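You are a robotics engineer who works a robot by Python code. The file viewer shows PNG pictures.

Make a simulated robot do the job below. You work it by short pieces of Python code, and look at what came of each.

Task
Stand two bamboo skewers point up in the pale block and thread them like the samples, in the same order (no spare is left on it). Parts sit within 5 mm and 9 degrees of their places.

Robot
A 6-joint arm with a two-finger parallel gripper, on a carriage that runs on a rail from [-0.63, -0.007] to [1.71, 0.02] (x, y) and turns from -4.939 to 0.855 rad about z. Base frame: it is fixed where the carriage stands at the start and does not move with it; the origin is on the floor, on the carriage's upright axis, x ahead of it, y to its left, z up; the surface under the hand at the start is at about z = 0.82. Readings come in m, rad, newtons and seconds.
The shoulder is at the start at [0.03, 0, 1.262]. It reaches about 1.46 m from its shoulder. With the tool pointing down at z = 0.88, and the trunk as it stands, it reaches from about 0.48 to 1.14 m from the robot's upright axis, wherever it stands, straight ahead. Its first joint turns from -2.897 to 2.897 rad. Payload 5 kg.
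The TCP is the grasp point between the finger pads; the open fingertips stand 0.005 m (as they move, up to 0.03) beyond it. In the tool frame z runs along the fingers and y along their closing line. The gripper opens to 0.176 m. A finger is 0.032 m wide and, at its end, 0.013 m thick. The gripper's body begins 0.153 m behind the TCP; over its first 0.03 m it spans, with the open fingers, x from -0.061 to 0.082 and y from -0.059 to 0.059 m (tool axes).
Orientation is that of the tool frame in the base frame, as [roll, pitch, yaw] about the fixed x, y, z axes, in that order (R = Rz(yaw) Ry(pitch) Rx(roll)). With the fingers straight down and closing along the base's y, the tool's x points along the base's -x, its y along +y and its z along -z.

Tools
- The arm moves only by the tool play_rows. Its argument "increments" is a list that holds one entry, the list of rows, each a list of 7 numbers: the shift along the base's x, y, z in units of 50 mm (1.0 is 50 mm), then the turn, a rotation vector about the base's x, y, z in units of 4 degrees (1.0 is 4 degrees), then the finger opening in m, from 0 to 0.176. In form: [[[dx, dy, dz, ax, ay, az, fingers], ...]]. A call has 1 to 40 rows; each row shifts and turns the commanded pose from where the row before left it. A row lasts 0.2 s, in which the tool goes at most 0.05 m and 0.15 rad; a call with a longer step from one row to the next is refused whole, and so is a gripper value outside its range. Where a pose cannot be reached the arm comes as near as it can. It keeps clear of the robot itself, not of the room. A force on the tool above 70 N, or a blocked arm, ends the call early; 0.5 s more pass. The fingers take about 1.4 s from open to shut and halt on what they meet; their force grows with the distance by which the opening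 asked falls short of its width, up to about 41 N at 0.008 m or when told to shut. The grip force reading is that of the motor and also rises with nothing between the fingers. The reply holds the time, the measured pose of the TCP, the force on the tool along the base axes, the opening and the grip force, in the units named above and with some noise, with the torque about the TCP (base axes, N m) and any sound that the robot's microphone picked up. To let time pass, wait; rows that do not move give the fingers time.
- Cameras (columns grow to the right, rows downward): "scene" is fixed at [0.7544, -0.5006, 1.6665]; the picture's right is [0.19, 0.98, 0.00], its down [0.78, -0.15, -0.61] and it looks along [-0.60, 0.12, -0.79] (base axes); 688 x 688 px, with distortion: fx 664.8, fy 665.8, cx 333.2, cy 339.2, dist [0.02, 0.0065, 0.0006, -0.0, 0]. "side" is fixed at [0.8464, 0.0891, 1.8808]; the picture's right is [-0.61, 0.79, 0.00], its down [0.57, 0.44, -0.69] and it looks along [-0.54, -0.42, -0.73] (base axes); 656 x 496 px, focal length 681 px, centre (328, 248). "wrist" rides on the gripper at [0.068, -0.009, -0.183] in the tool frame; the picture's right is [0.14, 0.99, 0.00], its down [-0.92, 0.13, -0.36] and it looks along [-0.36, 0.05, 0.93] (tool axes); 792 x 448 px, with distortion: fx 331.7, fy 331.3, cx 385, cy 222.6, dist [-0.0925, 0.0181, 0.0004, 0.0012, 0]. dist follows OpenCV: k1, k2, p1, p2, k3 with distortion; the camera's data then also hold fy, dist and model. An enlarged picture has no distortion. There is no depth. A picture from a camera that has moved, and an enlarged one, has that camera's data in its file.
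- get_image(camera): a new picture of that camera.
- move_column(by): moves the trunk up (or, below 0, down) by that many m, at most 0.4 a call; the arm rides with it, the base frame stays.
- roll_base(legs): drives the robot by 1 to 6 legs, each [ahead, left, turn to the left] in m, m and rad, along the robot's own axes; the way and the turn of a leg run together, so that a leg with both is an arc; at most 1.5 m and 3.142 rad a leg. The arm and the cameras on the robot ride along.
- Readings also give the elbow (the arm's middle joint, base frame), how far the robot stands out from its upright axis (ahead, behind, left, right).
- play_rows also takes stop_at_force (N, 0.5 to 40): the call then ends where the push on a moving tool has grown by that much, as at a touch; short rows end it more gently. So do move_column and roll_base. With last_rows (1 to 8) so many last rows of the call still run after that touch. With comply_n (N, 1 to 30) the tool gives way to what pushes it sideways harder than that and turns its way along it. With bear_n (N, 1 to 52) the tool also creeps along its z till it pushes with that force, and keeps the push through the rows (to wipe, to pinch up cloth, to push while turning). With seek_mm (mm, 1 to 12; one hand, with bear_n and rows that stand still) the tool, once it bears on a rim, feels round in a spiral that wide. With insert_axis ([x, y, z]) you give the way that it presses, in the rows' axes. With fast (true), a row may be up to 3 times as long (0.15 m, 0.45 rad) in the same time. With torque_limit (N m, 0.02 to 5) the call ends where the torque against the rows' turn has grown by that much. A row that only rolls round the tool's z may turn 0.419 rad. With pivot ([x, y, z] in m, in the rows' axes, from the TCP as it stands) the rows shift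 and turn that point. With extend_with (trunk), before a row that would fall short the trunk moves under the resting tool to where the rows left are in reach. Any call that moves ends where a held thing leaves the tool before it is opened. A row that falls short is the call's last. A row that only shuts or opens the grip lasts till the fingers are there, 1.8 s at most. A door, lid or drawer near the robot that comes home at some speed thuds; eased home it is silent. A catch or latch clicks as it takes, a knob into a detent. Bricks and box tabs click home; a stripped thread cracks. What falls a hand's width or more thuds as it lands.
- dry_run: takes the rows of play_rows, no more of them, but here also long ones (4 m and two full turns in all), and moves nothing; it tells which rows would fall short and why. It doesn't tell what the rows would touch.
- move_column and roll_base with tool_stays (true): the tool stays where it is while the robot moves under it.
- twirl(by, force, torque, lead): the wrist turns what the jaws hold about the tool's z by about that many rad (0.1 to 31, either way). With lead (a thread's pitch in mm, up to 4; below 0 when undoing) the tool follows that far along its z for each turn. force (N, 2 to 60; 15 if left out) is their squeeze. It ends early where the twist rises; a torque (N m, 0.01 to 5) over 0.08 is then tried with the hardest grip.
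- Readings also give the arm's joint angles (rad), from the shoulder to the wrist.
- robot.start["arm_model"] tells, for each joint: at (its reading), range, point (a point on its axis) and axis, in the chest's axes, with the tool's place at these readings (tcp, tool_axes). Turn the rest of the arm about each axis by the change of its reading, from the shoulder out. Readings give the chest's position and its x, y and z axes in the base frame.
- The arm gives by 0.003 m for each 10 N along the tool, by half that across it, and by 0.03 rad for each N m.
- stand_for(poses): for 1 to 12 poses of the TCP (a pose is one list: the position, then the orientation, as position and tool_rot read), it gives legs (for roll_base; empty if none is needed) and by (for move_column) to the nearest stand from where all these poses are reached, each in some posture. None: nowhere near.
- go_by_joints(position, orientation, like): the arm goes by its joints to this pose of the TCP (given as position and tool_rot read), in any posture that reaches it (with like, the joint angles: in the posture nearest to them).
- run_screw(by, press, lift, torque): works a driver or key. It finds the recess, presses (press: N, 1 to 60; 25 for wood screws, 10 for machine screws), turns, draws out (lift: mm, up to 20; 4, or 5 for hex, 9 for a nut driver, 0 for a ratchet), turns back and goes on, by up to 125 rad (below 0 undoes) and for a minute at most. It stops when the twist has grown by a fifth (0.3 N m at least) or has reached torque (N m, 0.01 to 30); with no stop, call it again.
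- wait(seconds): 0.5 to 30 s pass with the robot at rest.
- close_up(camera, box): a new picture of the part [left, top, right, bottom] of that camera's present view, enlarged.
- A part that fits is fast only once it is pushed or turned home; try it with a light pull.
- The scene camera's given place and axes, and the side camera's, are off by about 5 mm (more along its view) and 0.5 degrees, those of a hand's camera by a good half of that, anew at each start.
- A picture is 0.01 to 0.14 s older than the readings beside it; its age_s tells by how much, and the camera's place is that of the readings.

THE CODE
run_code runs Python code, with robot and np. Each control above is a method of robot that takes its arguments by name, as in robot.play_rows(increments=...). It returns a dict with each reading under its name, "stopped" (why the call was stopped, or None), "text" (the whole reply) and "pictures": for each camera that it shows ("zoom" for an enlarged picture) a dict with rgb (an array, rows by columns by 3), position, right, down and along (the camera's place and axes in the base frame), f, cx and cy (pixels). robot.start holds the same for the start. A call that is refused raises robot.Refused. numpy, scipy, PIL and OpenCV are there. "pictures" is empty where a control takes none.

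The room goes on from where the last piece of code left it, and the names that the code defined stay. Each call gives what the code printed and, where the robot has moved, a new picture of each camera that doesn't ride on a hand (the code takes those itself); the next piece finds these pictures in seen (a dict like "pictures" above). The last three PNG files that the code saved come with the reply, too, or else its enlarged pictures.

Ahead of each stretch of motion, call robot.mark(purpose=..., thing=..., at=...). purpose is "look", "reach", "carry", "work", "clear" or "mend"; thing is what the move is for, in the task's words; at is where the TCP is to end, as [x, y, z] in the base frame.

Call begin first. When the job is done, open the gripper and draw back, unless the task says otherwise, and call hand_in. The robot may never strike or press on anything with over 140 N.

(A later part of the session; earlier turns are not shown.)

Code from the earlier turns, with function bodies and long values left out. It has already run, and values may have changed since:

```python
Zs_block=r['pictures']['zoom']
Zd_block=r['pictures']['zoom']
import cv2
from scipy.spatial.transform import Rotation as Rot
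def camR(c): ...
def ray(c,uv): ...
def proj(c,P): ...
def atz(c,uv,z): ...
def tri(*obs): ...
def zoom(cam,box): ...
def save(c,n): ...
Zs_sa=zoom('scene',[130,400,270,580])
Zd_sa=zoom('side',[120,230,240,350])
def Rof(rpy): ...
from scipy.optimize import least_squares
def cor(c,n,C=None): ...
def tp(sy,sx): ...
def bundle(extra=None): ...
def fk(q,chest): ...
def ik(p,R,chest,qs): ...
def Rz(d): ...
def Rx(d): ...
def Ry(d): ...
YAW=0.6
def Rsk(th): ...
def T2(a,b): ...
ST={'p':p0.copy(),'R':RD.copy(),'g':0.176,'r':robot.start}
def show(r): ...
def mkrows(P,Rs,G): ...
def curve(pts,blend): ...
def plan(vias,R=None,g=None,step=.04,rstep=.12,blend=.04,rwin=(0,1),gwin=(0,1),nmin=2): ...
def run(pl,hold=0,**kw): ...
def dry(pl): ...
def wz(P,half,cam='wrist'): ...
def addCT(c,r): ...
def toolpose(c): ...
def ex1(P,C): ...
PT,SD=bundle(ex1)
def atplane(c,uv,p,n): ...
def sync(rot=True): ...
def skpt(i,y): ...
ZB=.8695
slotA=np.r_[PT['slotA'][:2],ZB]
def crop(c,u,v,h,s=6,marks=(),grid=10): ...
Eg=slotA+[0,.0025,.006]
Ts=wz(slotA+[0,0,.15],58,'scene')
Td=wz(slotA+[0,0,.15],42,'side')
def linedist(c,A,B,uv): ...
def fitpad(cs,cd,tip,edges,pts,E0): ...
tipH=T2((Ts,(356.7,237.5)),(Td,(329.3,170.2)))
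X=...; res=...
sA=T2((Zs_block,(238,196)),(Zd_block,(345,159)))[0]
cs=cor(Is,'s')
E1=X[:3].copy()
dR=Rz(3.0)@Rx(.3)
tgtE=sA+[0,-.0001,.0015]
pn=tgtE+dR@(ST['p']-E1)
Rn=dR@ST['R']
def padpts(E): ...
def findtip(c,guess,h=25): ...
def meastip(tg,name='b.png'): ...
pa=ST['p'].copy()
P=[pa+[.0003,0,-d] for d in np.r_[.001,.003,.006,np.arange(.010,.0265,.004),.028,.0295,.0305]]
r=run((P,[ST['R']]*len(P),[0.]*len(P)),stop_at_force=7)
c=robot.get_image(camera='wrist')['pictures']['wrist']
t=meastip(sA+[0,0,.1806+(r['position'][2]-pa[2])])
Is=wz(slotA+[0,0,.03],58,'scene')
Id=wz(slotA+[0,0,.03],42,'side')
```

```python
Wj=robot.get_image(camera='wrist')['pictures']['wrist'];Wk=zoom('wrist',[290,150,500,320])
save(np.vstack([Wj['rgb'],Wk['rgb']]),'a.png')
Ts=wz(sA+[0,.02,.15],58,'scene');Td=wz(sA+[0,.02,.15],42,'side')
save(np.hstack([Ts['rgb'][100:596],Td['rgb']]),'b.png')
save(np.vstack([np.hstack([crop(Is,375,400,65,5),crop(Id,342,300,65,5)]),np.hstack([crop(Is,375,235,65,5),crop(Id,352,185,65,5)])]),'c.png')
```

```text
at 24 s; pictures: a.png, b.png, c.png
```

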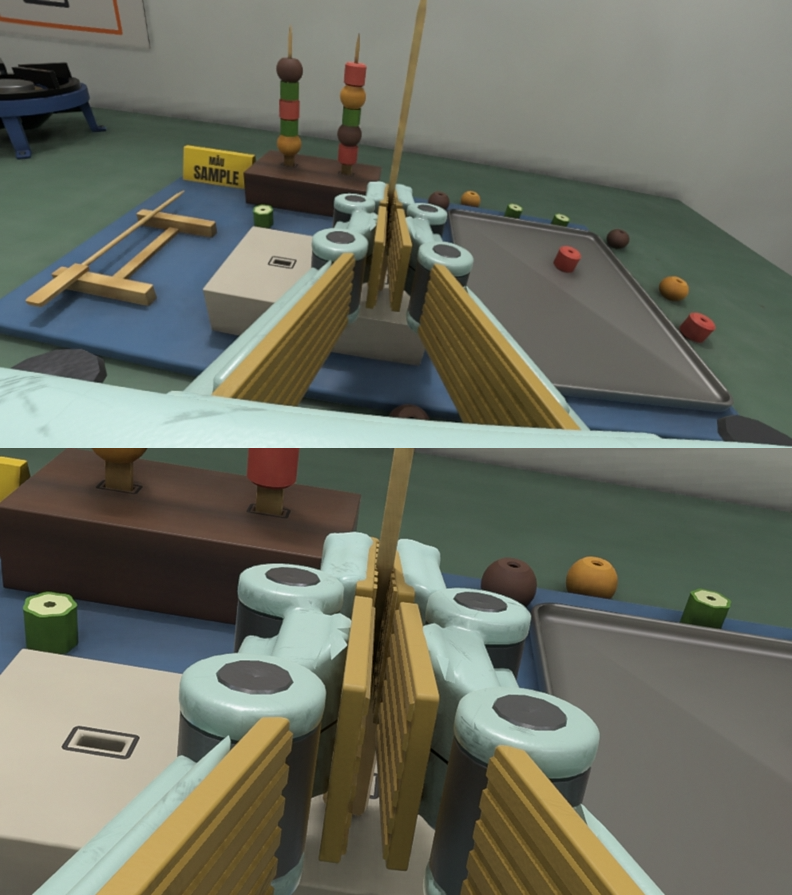

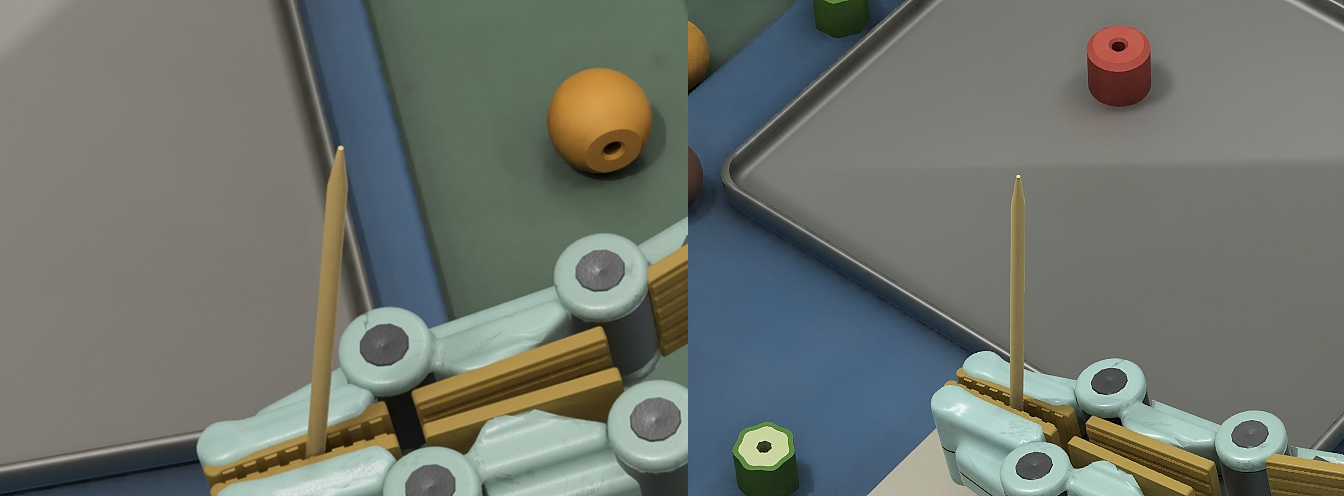

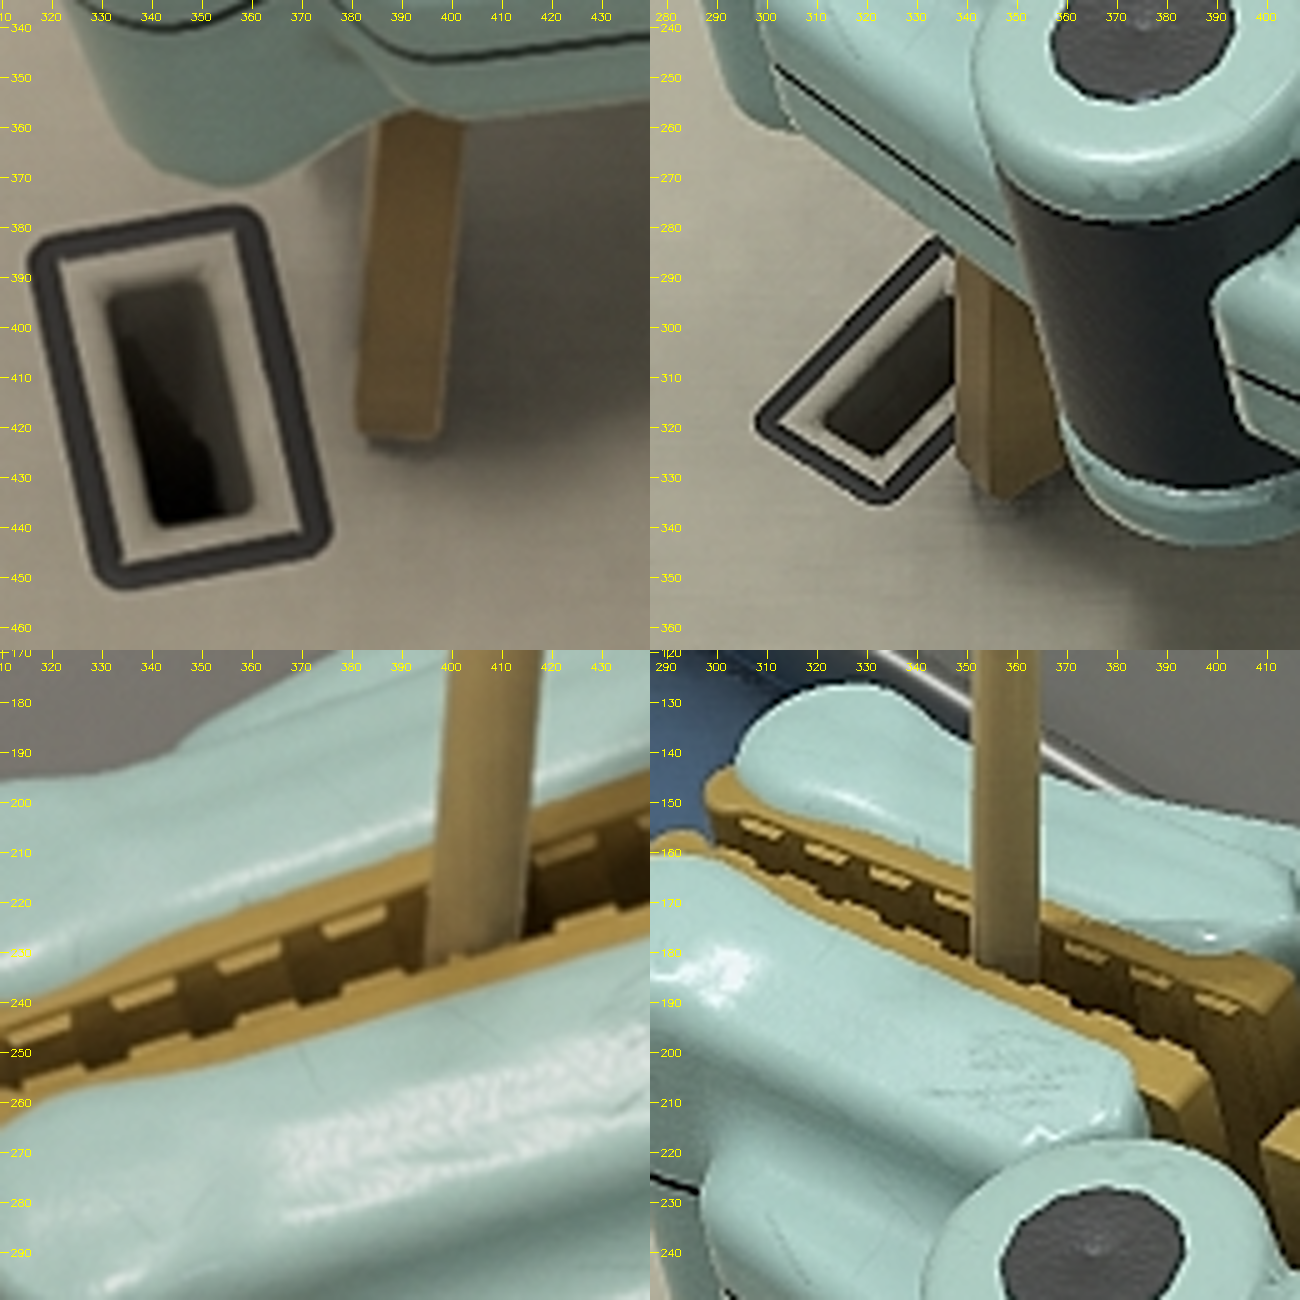

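```python
a=findtip(Ts,(341,248),10);b=findtip(Td,(330,177),10);tipH=T2((Ts,a),(Td,b));print(a,b,tipH)
X,res=fitpad(cor(Is,'s'),cor(Id,'d'),tipH[0],[('s',1,-1,(385.3,362)),('s',1,1,(402.3,362)),('s',1,1,(398,415)),('s',1,-1,(381,415)),('d',1,-1,(338,290)),('d',1,-1,(338,322)),('d',1,1,(345,295)),('d',1,1,(345,328))],[('s',1,-1,.0017,(381,420.5)),('s',1,1,.0017,(397.5,421.5)),('d',.72,1,0,(348.5,334.5)),('d',1,-1,.0017,(338,325))],sA+[0,.011,0])
print(X,res,'offset',(X[:3]-sA)*1e3,'yaw',np.degrees(X[3]),'lean',np.degrees((tipH[0]-X[:3])[:2]/.18))
pj,Rj=toolpose(Wj);print('E in tool',Rj.T@(X[:3]-pj),'T in tool',Rj.T@(tipH[0]-pj),'before',ST['R'].T@(sA+[0,0,.0006]-pa))
```

```text
[340.2406 247.7769] [329.8216 175.9192] (array([ 0.2994, -0.4116,  1.0503]), [0.05, 0.05])
[ 0.3001 -0.4212  0.8704 -0.2792  0.006   0.0019] [-0.1 -0.4  0.2  0.2 -0.1 -0.  -0.2  0.2  0.1  0.   0.1 -0.1 -0.3 -0.   0.1  0.6 -0.2 -0.1  0.1] offset [-0.7611 10.6502  0.3934] yaw -15.997378947489983 lean [-0.2051  3.0342]
E in tool [-0.0606 -0.      0.0185] T in tool [ 0.115  -0.0002 -0.0216] before [-0.0686 -0.0005  0.0324]
at 24 s; pictures: none, as the robot has not moved
```

```python
ST['p'],ST['R']=pj,Rj
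def plan_pivot(Et,vias,R,**kw):
    p=ST['p'].copy();ST['p']=p+ST['R']@Et
    P,Rs,G=plan(vias,R=R,**kw);ST['p']=p
    return [a-b@Et for a,b in zip(P,Rs)],Rs,G
E1=X[:3].copy();E_t=Rj.T@(E1-pj);T_t=Rj.T@(tipH[0]-pj)
ax=(tipH[0]-E1)/np.linalg.norm(tipH[0]-E1);Rup=Rot.from_rotvec(np.cross(ax,[0,0,1])).as_matrix()
Rn=Rz(16.6)@Rup@Rj
pl=plan_pivot(E_t,[E1+[0,0,.007],sA+[0,0,.004]],Rn,blend=.003,rwin=(.2,1),rstep=.07,step=.004)
print(len(pl[0]),dry(pl))
robot.mark(purpose='mend',thing='first bamboo skewer',at=[float(x) for x in pl[0][-1]-[0,0,.032]])
r=run(pl);sync()
t=meastip(ST['p']+ST['R']@T_t);print(t,(t[0]-sA)*1e3,(ST['p']+ST['R']@T_t-sA)*1e3)
Is=wz(slotA+[0,0,.03],58,'scene');Id=wz(slotA+[0,0,.03],42,'side');Ep=ST['p']+ST['R']@E_t;print((Ep-sA)*1e3)
save(np.hstack([crop(Is,350,405,55,6,proj(cor(Is,'s'),padpts(Ep))),crop(Id,332,295,55,6,proj(cor(Id,'d'),padpts(Ep)))]),'a.png');save(Is,'c.png')
```

```text
10 every row is in reach
t 26.9 pos [0.2986, -0.4263, 0.9363] err mm [-0.5  1.3 -0.9] rot err deg [ 0.16 -0.04 -0.25] F [-0.5, 0.1, 0.0] T [0.02, 0.01, 0.0] w 0.0026 gf 35.2 stopped None []
sync mm [-0.77  1.11 -1.05] deg [ 0.17  0.07 -0.23]
(array([ 0.3   , -0.4325,  1.0548]), [0.05, 0.05]) [ -0.8191  -0.685  184.7361] [ -0.6412   0.768  183.0333]
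[-0.8707  1.2922  2.937 ]
at 27 s; pictures: scene, side, b.png, a.png, c.png
```

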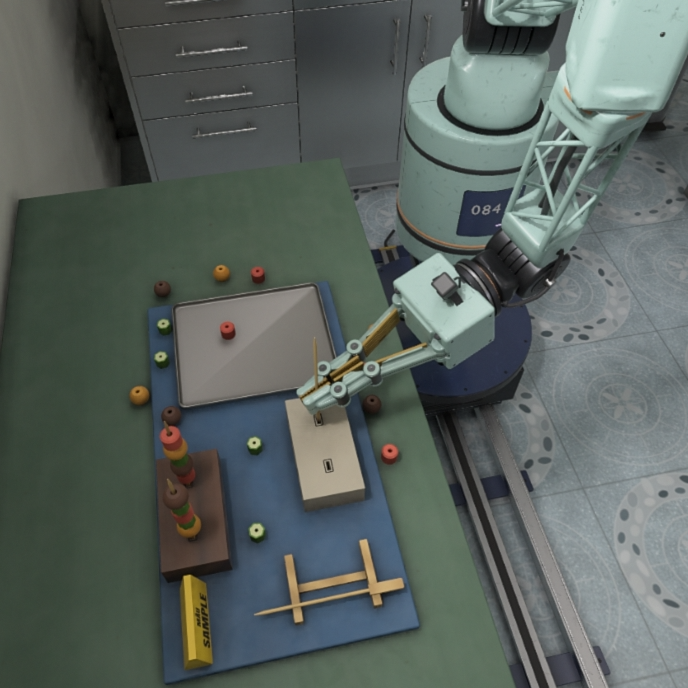

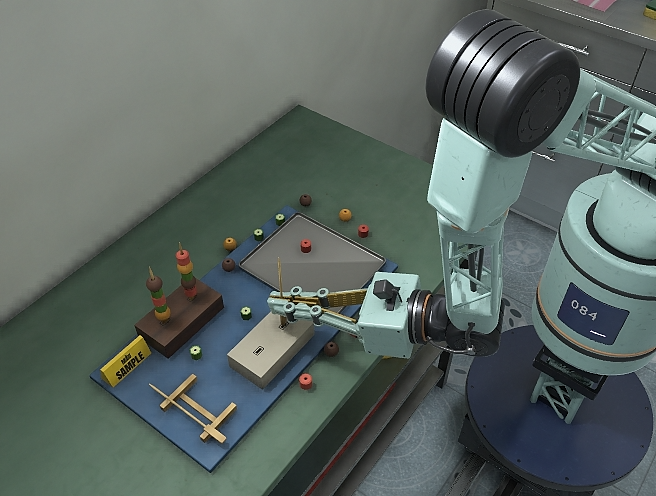

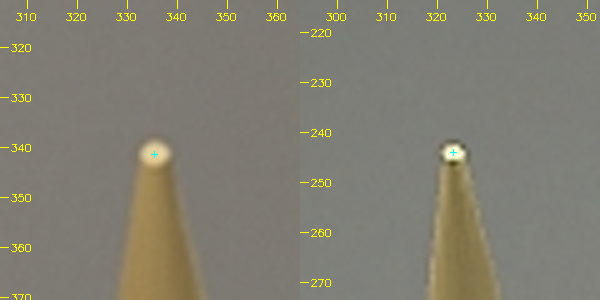

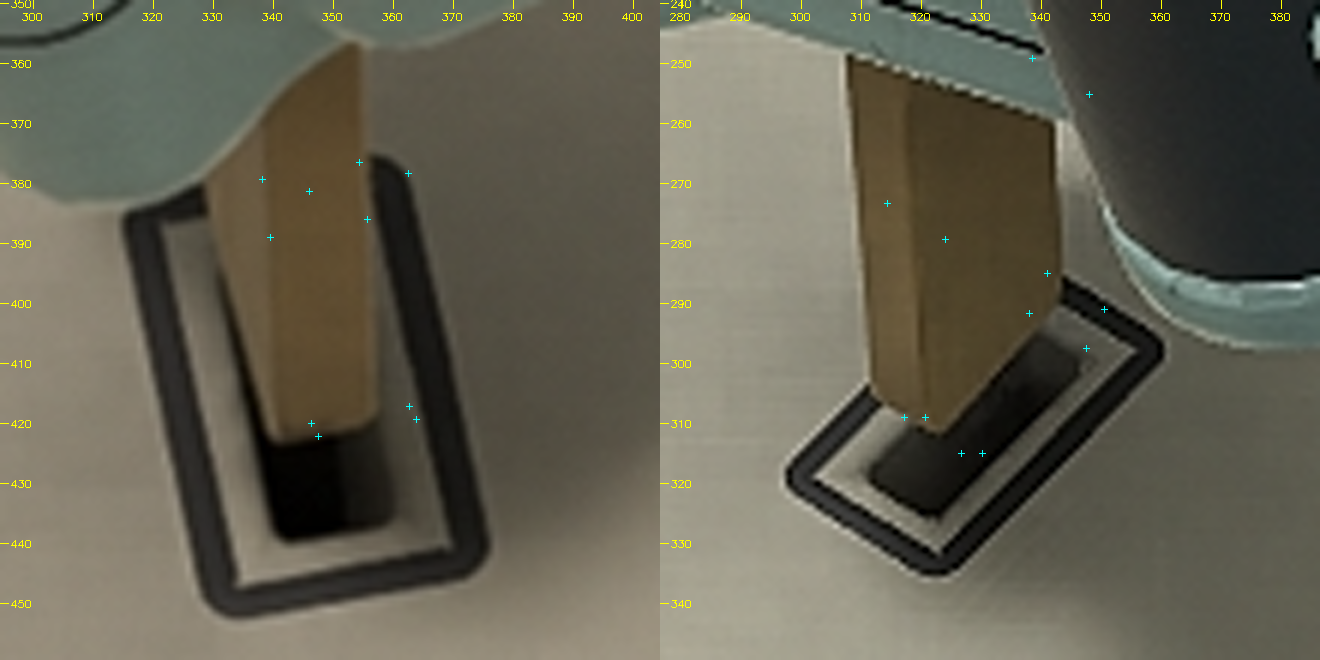

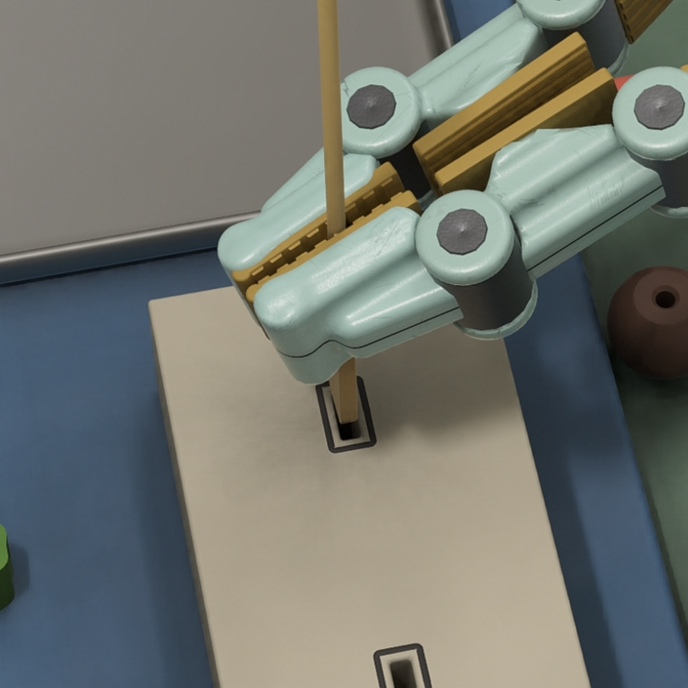

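```python
X,res=fitpad(cor(Is,'s'),cor(Id,'d'),t[0],[('s',1,-1,(338.3,375)),('s',1,1,(355.7,362)),('s',1,1,(357.3,412)),('s',1,-1,(340,415)),('s',-1,-1,(329,380)),('d',1,-1,(307.7,252)),('d',1,-1,(311.5,302)),('d',1,1,(317,258)),('d',1,1,(320,305)),('d',-1,1,(343.5,285)),('d',-1,1,(342.5,262))],[('s',1,-1,.0017,(340,421.5)),('s',1,1,.0017,(357.3,417.5)),('d',.72,1,0,(323.3,311.7)),('d',-1,1,.0017,(343.7,288))],sA+[0,.0,.004])
print(X,res,'offset',(X[:3]-sA)*1e3,'yaw',np.degrees(X[3]),'lean',np.degrees((t[0]-X[:3])[:2]/.18))
cs=cor(Is,'s');cd=cor(Id,'d')
for a,b in[((321.3,386.5),(335,284.5)),((334,447.5),(302,319)),((369.5,441),(323,331.5)),((356.5,380.5),(356.5,297.5))]: q=tri((cs,a),(cd,b));print((q[0]-sA)*1e3,q[1])
for a,b in[((340,440.5),(310.5,318.5)),((360.7,436.8),(322.5,326.5)),((350.5,390),(347.5,301))]: q=tri((cs,a),(cd,b));print((q[0]-sA)*1e3,q[1])
```

```text
[ 0.3007 -0.4324  0.8747  0.0474  0.0058  0.002 ] [-1.1 -0.1  0.1 -0.2  0.6  0.3 -0.2 -0.5  1.   0.9 -0.5 -1.1 -0.5  0.3  0.3  0.7  0.   1.   0.9 -0.9  0.1 -1.4] offset [-0.1352 -0.5992  4.6725] yaw 2.715410357883281 lean [-0.2177 -0.0273]
[-7.974  -4.4966  0.4271] [0.02, 0.02]
[ 8.0941 -4.3721 -0.2504] [0.02, 0.02]
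[ 7.8975  3.9255 -0.1814] [0.08, 0.08]
[-8.3689  3.8368 -0.0261] [0.07, 0.07]
[ 6.1508 -2.6569 -0.7789] [0.07, 0.07]
[ 6.0992  2.1986 -0.8794] [0.02, 0.02]
[-6.2423  2.079  -0.6827] [0.16, 0.16]
at 27 s; pictures: none, as the robot has not moved
```

```python
sAc=sA+[-.00008,-.00026,0]
Ecmd=ST['p']+ST['R']@E_t
d=np.r_[(sAc-X[:3])[:2],0];Rn=Rz(-1.8)@ST['R']
Es=[Ecmd+d*min(1,(i+1)/2)+[0,0,-z] for i,z in enumerate([.001,.002,.003,.004,.005,.006,.007,.0077])]
Rs=[Rz(-.9)@ST['R']]+[Rn]*7
r=run(([e-R@E_t for e,R in zip(Es,Rs)],Rs,[0.]*8),stop_at_force=3)
def look(s,dz):
    global Is,Id,t
    t=meastip(s+[0,0,.18+dz]);print(t,(t[0]-s)*1e3)
    Is=wz(s+[0,0,.0295],58,'scene');Id=wz(s+[0,0,.0295],42,'side')
    save(np.hstack([crop(Is,350,405,55,6),crop(Id,332,295,55,6)]),'a.png');save(np.hstack([Is['rgb'][50:546],Id['rgb']]),'c.png')
look(sAc,-.003)
```

```text
t 28.8 pos [0.2988, -0.4269, 0.9278] err mm [ 0.3 -0.8 -0.7] rot err deg [ 0.11 -0.12  0.17] F [0.0, 0.2, 0.0] T [0.0, 0.05, -0.03] w 0.0026 gf 34.0 stopped None []
(array([ 0.3004, -0.432 ,  1.0468]), [0.07, 0.07]) [ -0.384    0.0484 176.7235]
at 29 s; pictures: scene, side, b.png, a.png, c.png
```

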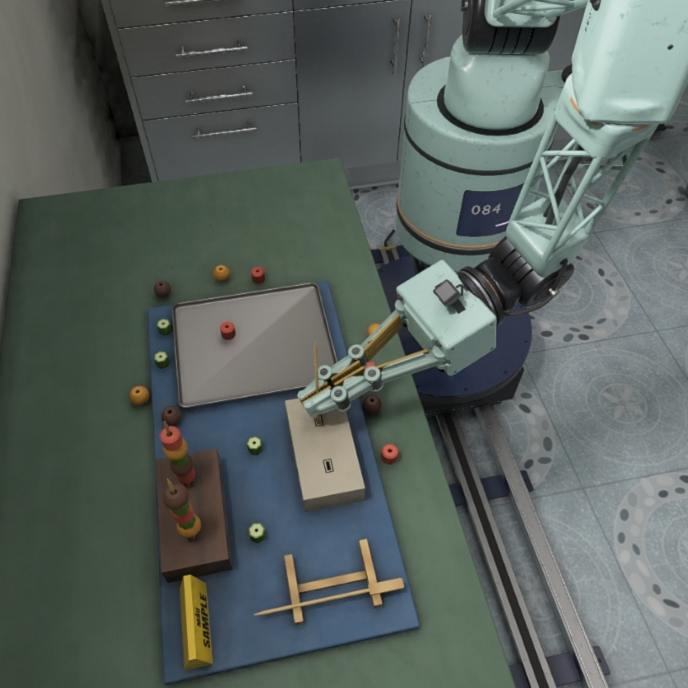

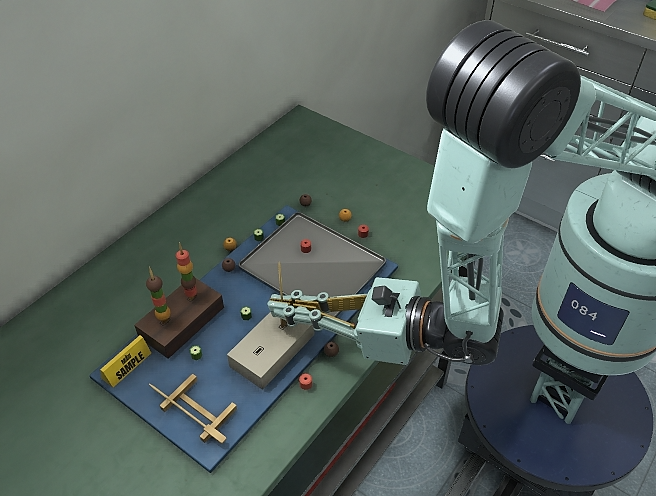

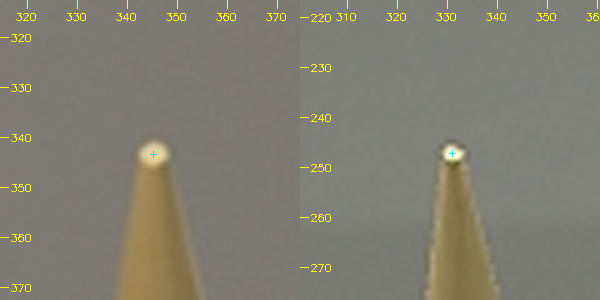

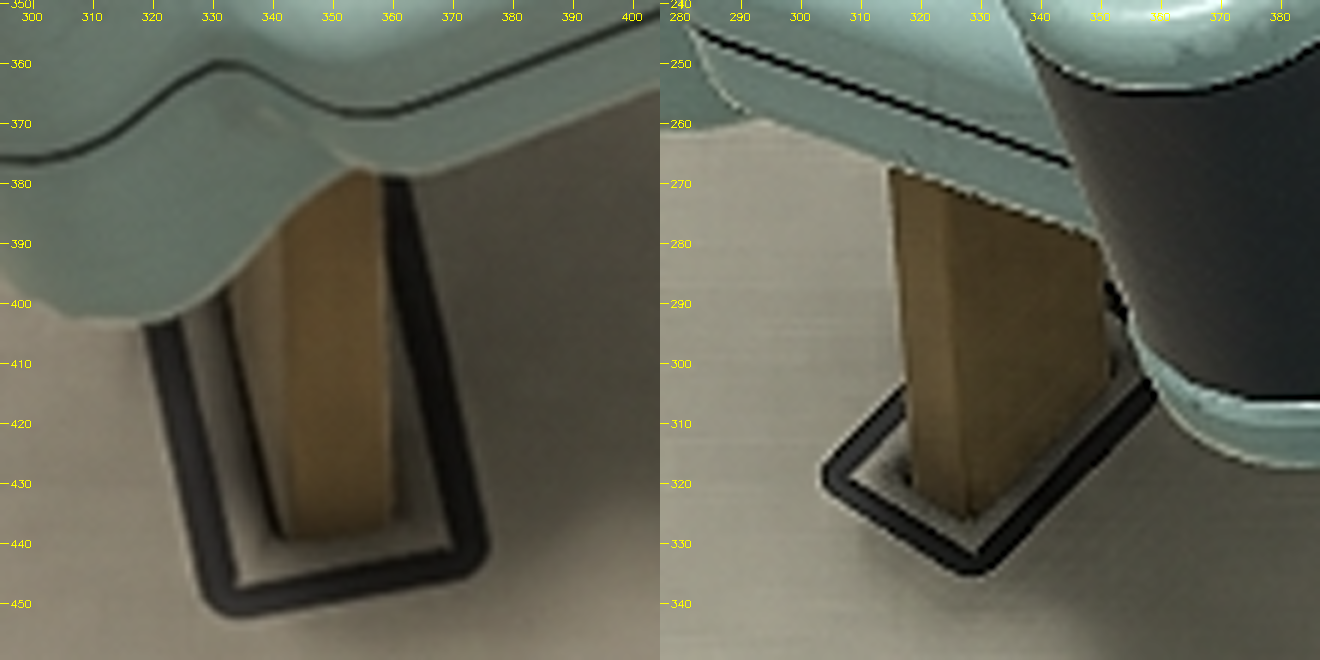

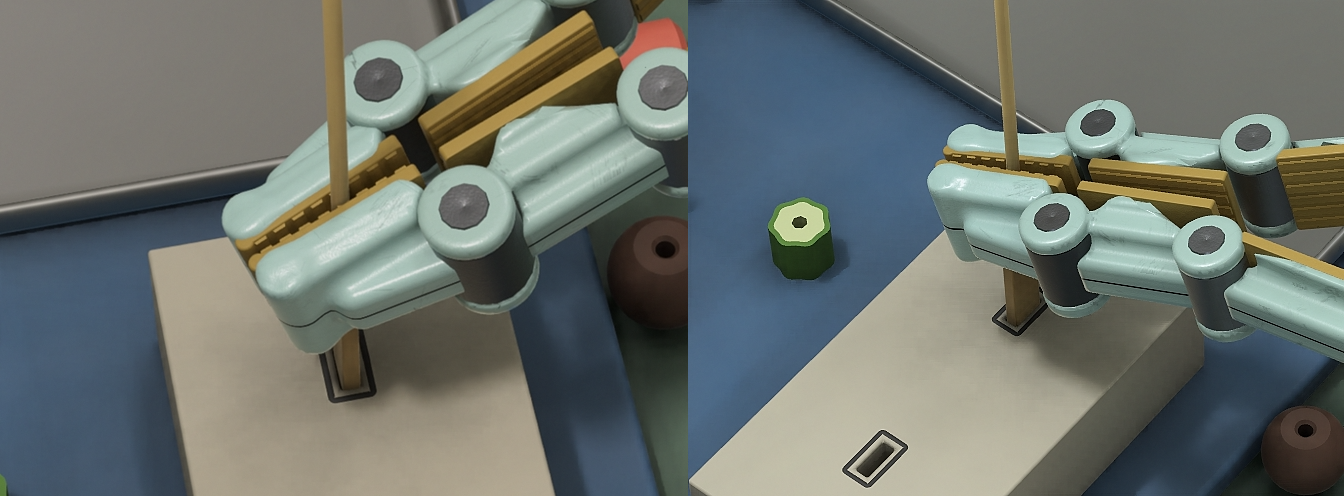

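```python
pa=ST['p'].copy()
P=[pa+[0,-.0001,-d] for d in np.r_[.001,np.linspace(.0025,.0235,13),.0245]]
r=run((P,[ST['R']]*len(P),[0.]*len(P)),stop_at_force=3)
look(sAc,-.0033+r['position'][2]-pa[2])
```

```text
t 32.0 pos [0.2992, -0.4263, 0.9079] err mm [ 0.7 -0.1  3.9] rot err deg [ 0.11 -0.12  0.17] F [-0.3, -0.4, 0.0] T [-0.01, 0.03, 0.03] w 0.0026 gf 35.0 stopped stopped in row 14: the force on the tool changed by as much as was asked; the commanded pose now lies on the row's line, as far along as the tool got []
(array([ 0.3008, -0.4322,  1.0267]), [0.07, 0.07]) [  0.0515  -0.1601 156.6425]
at 32 s; pictures: scene, side, b.png, a.png, c.png
```

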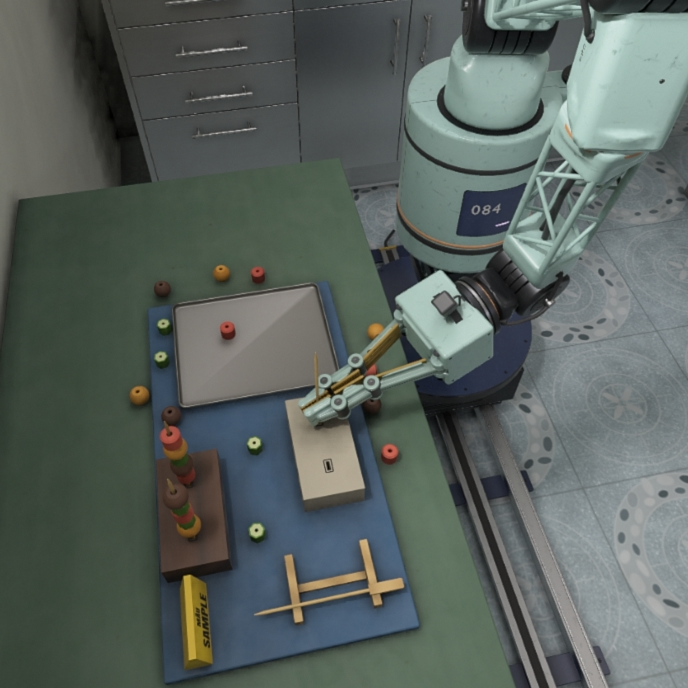

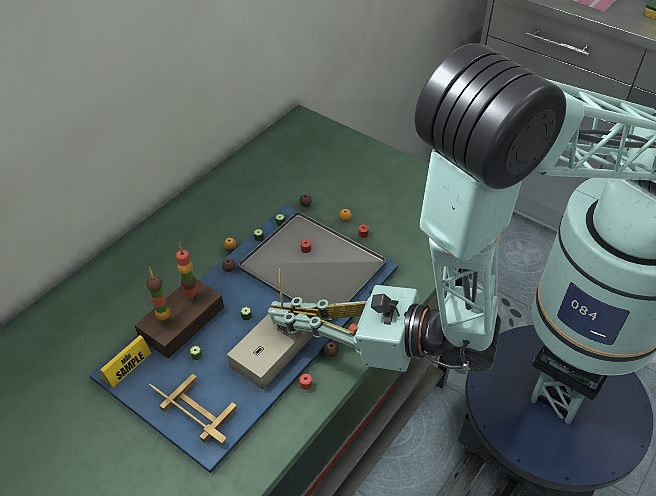

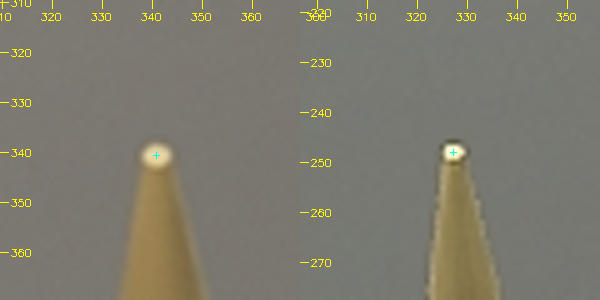

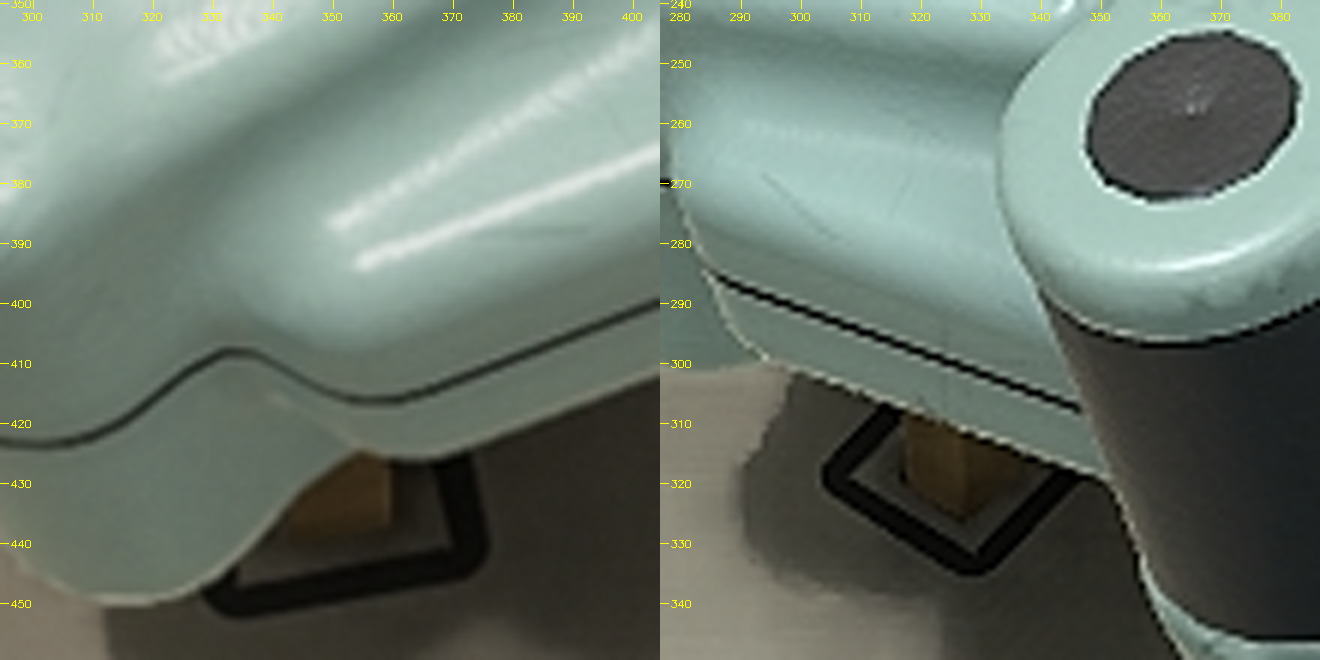

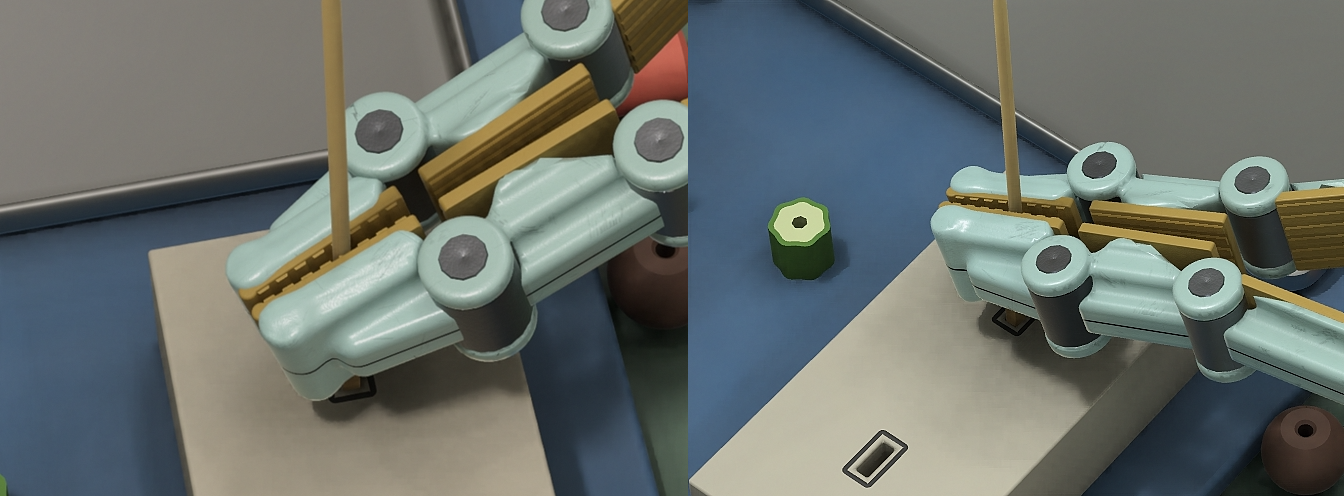

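```python
ST['p']=pa+[0,-.0001,-.0201];pb=ST['p'].copy()
robot.mark(purpose='work',thing='first bamboo skewer',at=[float(x) for x in pb-[0,0,.005]])
P=[pb+[0,0,-d] for d in np.linspace(.001,.0055,6)]
r=run((P,[ST['R']]*len(P),[0.]*len(P)),stop_at_force=18);print(r['text'])
look(sAc,-.027)
```

```text
t 33.4 pos [0.2982, -0.4271, 0.9042] err mm [-0.3 -0.9  1.3] rot err deg [ 0.02 -0.21  0.16] F [0.5, 0.7, 8.6] T [-0.06, -0.03, 0.06] w 0.0026 gf 34.8 stopped None []
clock: 33.4
position: [0.2982, -0.4271, 0.9042]
tool_rot: [-3.122, -1.344, -1.264]
contact_force: [0.5, 0.7, 8.6]
ft_torque: [-0.06, -0.03, 0.06]
gripper_width: 0.0026
grip_force: 34.8
joint angles: [0.237, 0.967, 0.0, 2.443, -2.176, 1.494, 0.23]
elbow: [0.2762, -0.1391, 1.4461]
joints allow a turn about the tool's z of: [2.793, -3.142]
trunk travel left (down, up): [-0.08, 0.27]
robot x, y, heading: [-0.3011, -0.0014, -0.009]
stands out: [2.242, 0.562, 0.303, 0.452]
chest position: [-0.3, -0.0031, 1.1127]
chest axes: [[1.0, -0.0066, 0.0002], [0.0066, 1.0, -0.0001], [-0.0002, 0.0002, 1.0]]
(array([ 0.3006, -0.4323,  1.0224]), [0.08, 0.08]) [ -0.1249  -0.2181 152.3789]
at 33 s; pictures: scene, side, b.png, a.png, c.png
```

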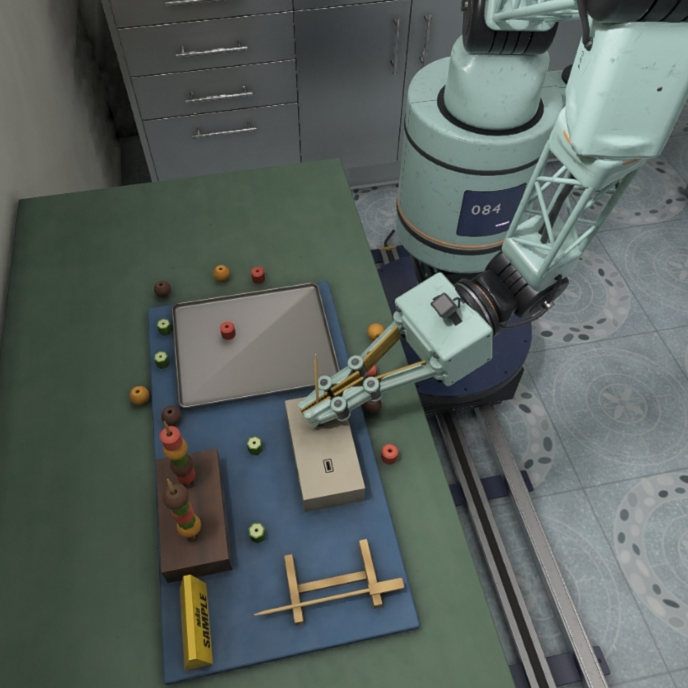

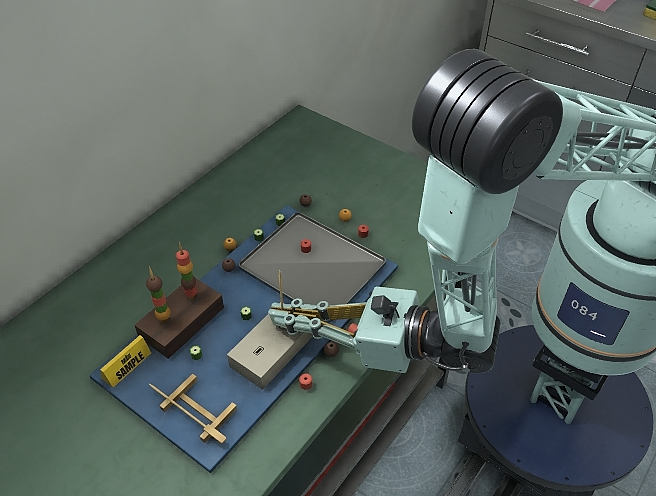

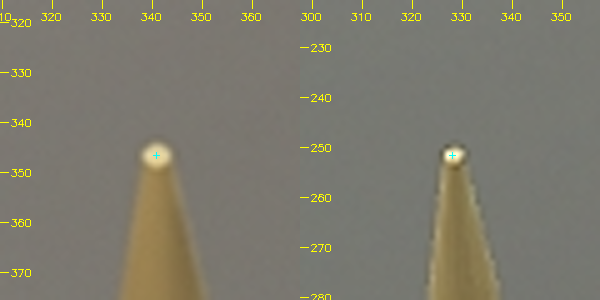

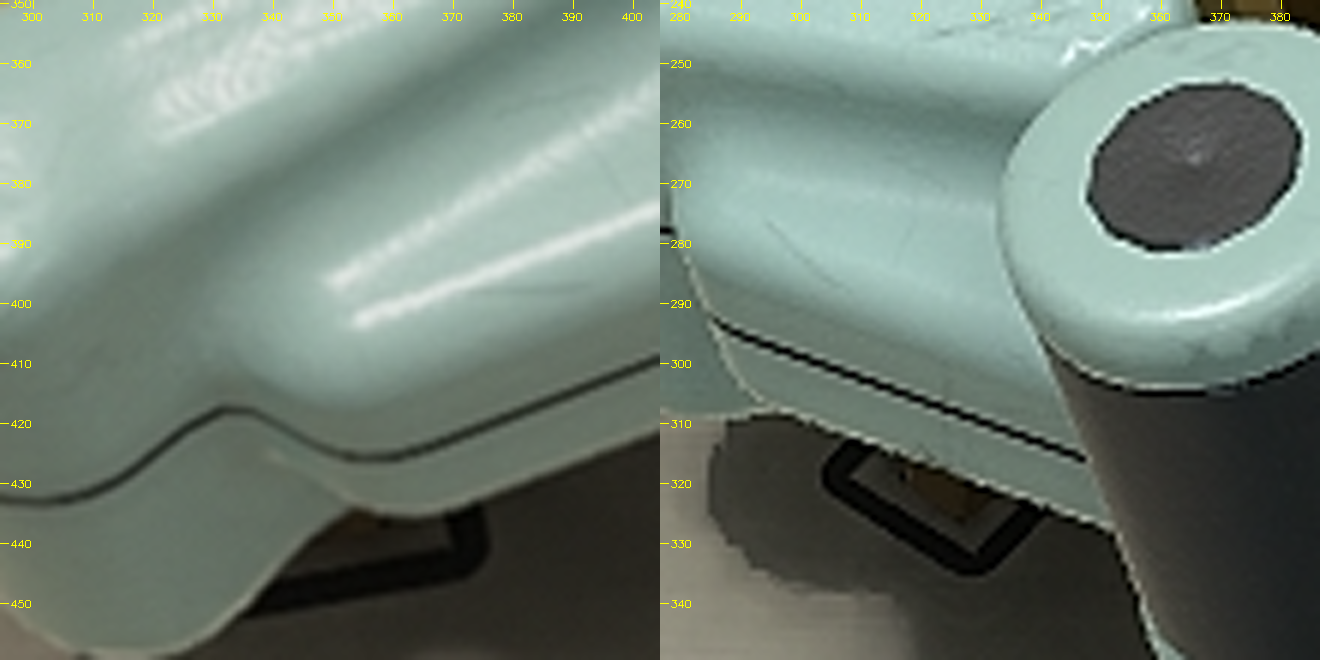

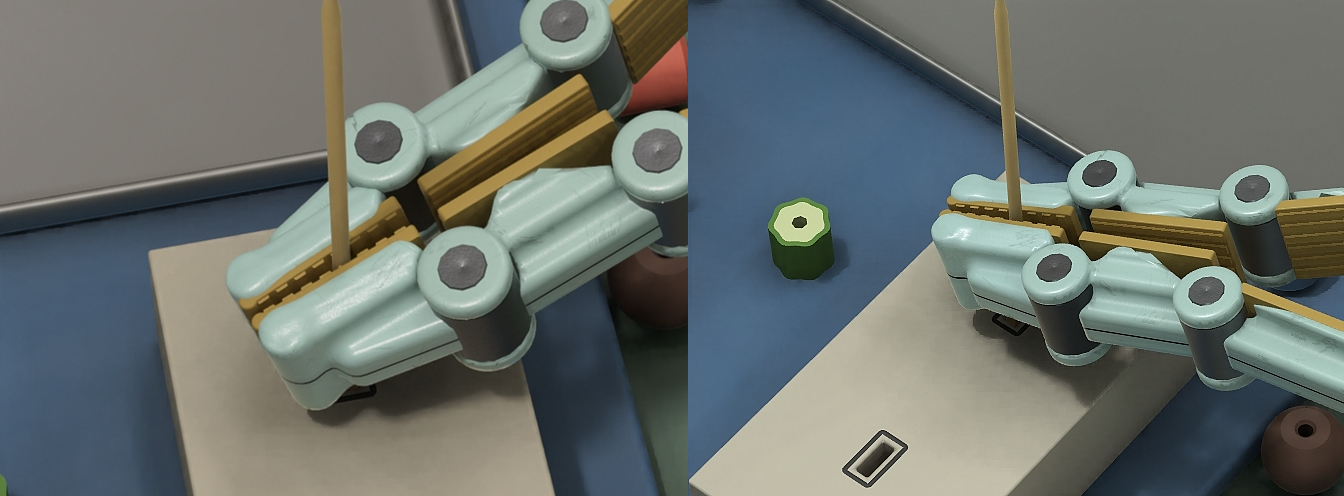

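```python
ph=ST['p'].copy()
P=[ph+[0,0,.001],ph+[0,0,.0018]]
r=run((P,[ST['R']]*2,[0.]*2),hold=3);print([l for l in r['text'].split('\n') if 'mean' in l])
t=meastip(sAc+[0,0,.1525]);print(t,(t[0]-sAc)*1e3)
```

```text
t 34.5 pos [0.2983, -0.427, 0.9043] err mm [-0.2 -0.8 -0.4] rot err deg [ 0.1 -0.1  0. ] F [0.4, 0.0, 0.5] T [0.0, 0.01, -0.04] w 0.0026 gf 34.6 stopped None []
['mean force: [0.35, 0.28, 1.0]']
(array([ 0.3005, -0.4322,  1.0224]), [0.08, 0.08]) [ -0.2092  -0.097  152.3842]
at 35 s; pictures: scene, side, b.png
```

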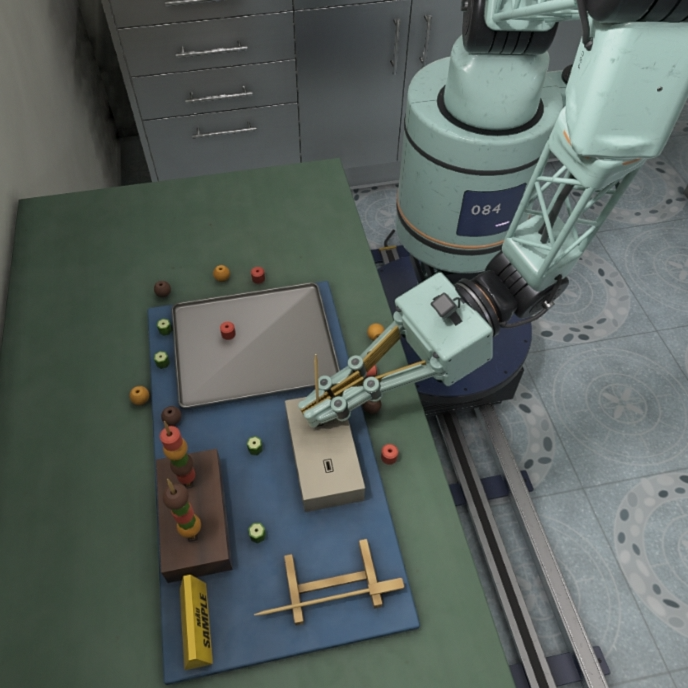

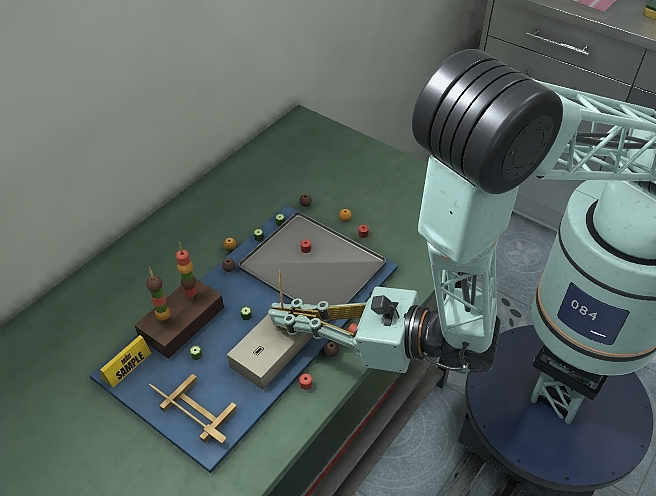

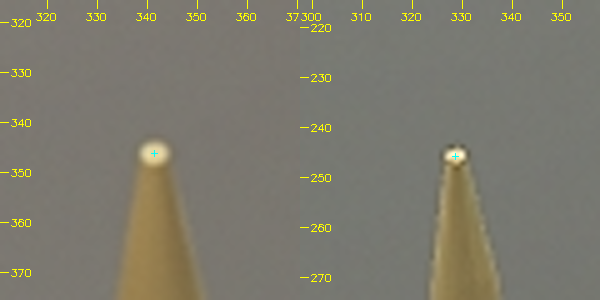

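```python
r=run(([ph+[0,0,.0026]],[ST['R']],[0.]),hold=3);print([l for l in r['text'].split('\n') if 'mean' in l])
t=meastip(sAc+[0,0,.1525]);print(t,(t[0]-sAc)*1e3)
```

```text
t 35.4 pos [0.2985, -0.4268, 0.9043] err mm [-0.  -0.6 -1.2] rot err deg [ 0.1 -0.1  0. ] F [0.5, -0.2, 0.3] T [0.03, 0.01, -0.04] w 0.0026 gf 34.6 stopped None []
['mean force: [0.03, 0.34, 0.21]']
(array([ 0.3005, -0.4322,  1.0235]), [0.07, 0.07]) [ -0.2162  -0.1049 153.4684]
at 35 s; pictures: scene, side, b.png
```

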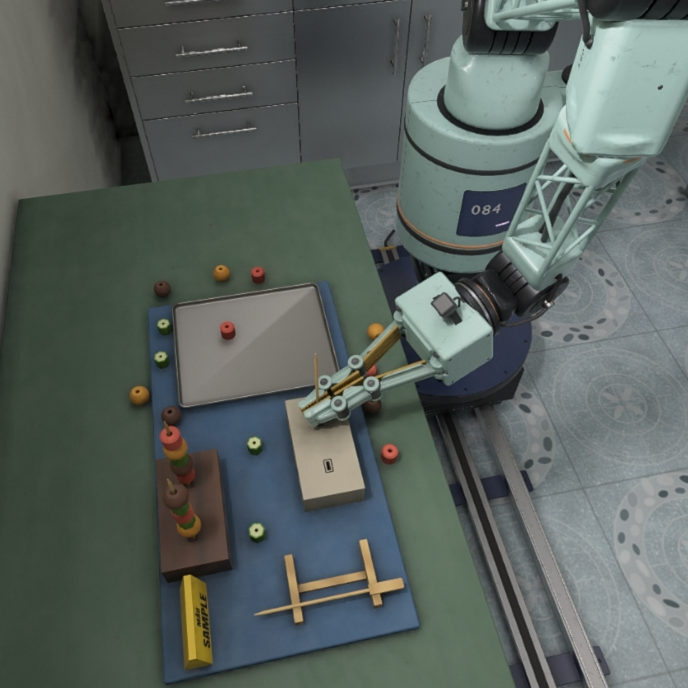

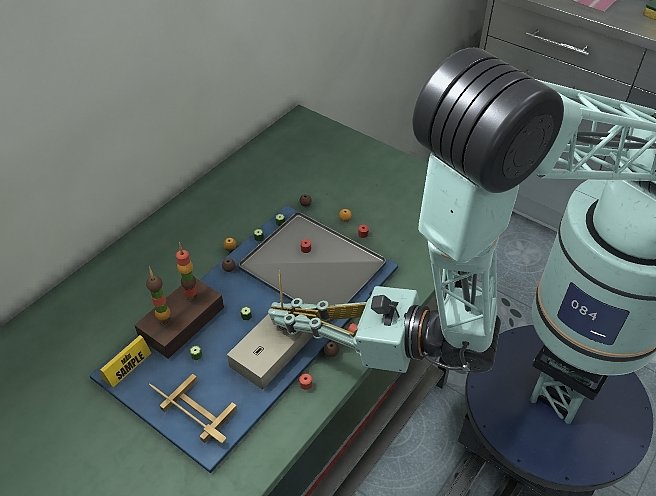

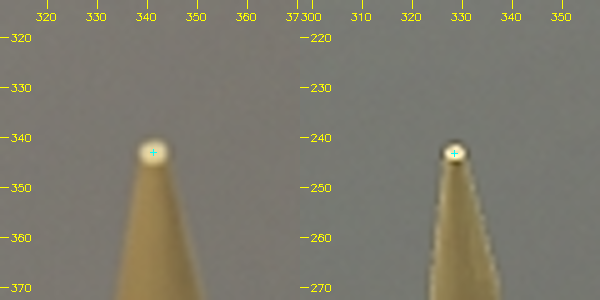

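```python
print(meastip(PT['tipSA'],'a.png'),meastip(PT['tipSB'],'c.png'))
print('sample block',T2((Zs_sa,(408,187)),(Zd_sa,(501,268))),T2((Zs_sa,(454,608)),(Zd_sa,(263,481))),T2((Zs_sa,(197,657)),(Zd_sa,(140,393))))
P=[ph+[0,0,d] for d in (.0015,.0005,-.0005,-.0015,-.0024)]
r=run((P,[ST['R']]*len(P),[0.]*len(P)),hold=2);print(r['text'])
t=meastip(sAc+[0,0,.1525]);print(t,(t[0]-sAc)*1e3)
```

```text
(array([ 0.3575, -0.6118,  1.0218]), [0.14, 0.14]) (array([ 0.4275, -0.6111,  1.0217]), [0.15, 0.15])
sample block (array([ 0.3178, -0.5721,  0.869 ]), [0.12, 0.12]) (array([ 0.4674, -0.5705,  0.8702]), [0.21, 0.21]) (array([ 0.4671, -0.65  ,  0.8681]), [0.15, 0.15])
t 36.9 pos [0.2987, -0.4271, 0.9035] err mm [ 0.2 -0.9  3. ] rot err deg [-0.27 -0.25 -0.  ] F [-0.1, 0.0, 15.4] T [-0.14, 0.01, -0.03] w 0.0026 gf 34.6 stopped None []
clock: 36.9
position: [0.2987, -0.4271, 0.9035]
tool_rot: [-3.126, -1.349, -1.263]
contact_force: [-0.1, 0.0, 15.4]
mean force: [-0.19, -0.46, 15.52]
ft_torque: [-0.14, 0.01, -0.03]
gripper_width: 0.0026
grip_force: 34.6
joint angles: [0.236, 0.972, 0.0, 2.442, -2.173, 1.499, 0.232]
elbow: [0.2772, -0.1388, 1.4433]
joints allow a turn about the tool's z of: [2.793, -3.142]
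trunk travel left (down, up): [-0.08, 0.27]
robot x, y, heading: [-0.3011, -0.0014, -0.009]
stands out: [2.242, 0.562, 0.304, 0.451]
chest position: [-0.3001, -0.003, 1.1127]
chest axes: [[1.0, -0.0066, 0.0004], [0.0066, 1.0, -0.0003], [-0.0004, 0.0003, 1.0]]
(array([ 0.3   , -0.431 ,  1.0222]), [0.09, 0.09]) [ -0.7891   1.0755 152.1549]
at 37 s; pictures: scene, side, a.png, c.png, b.png
```

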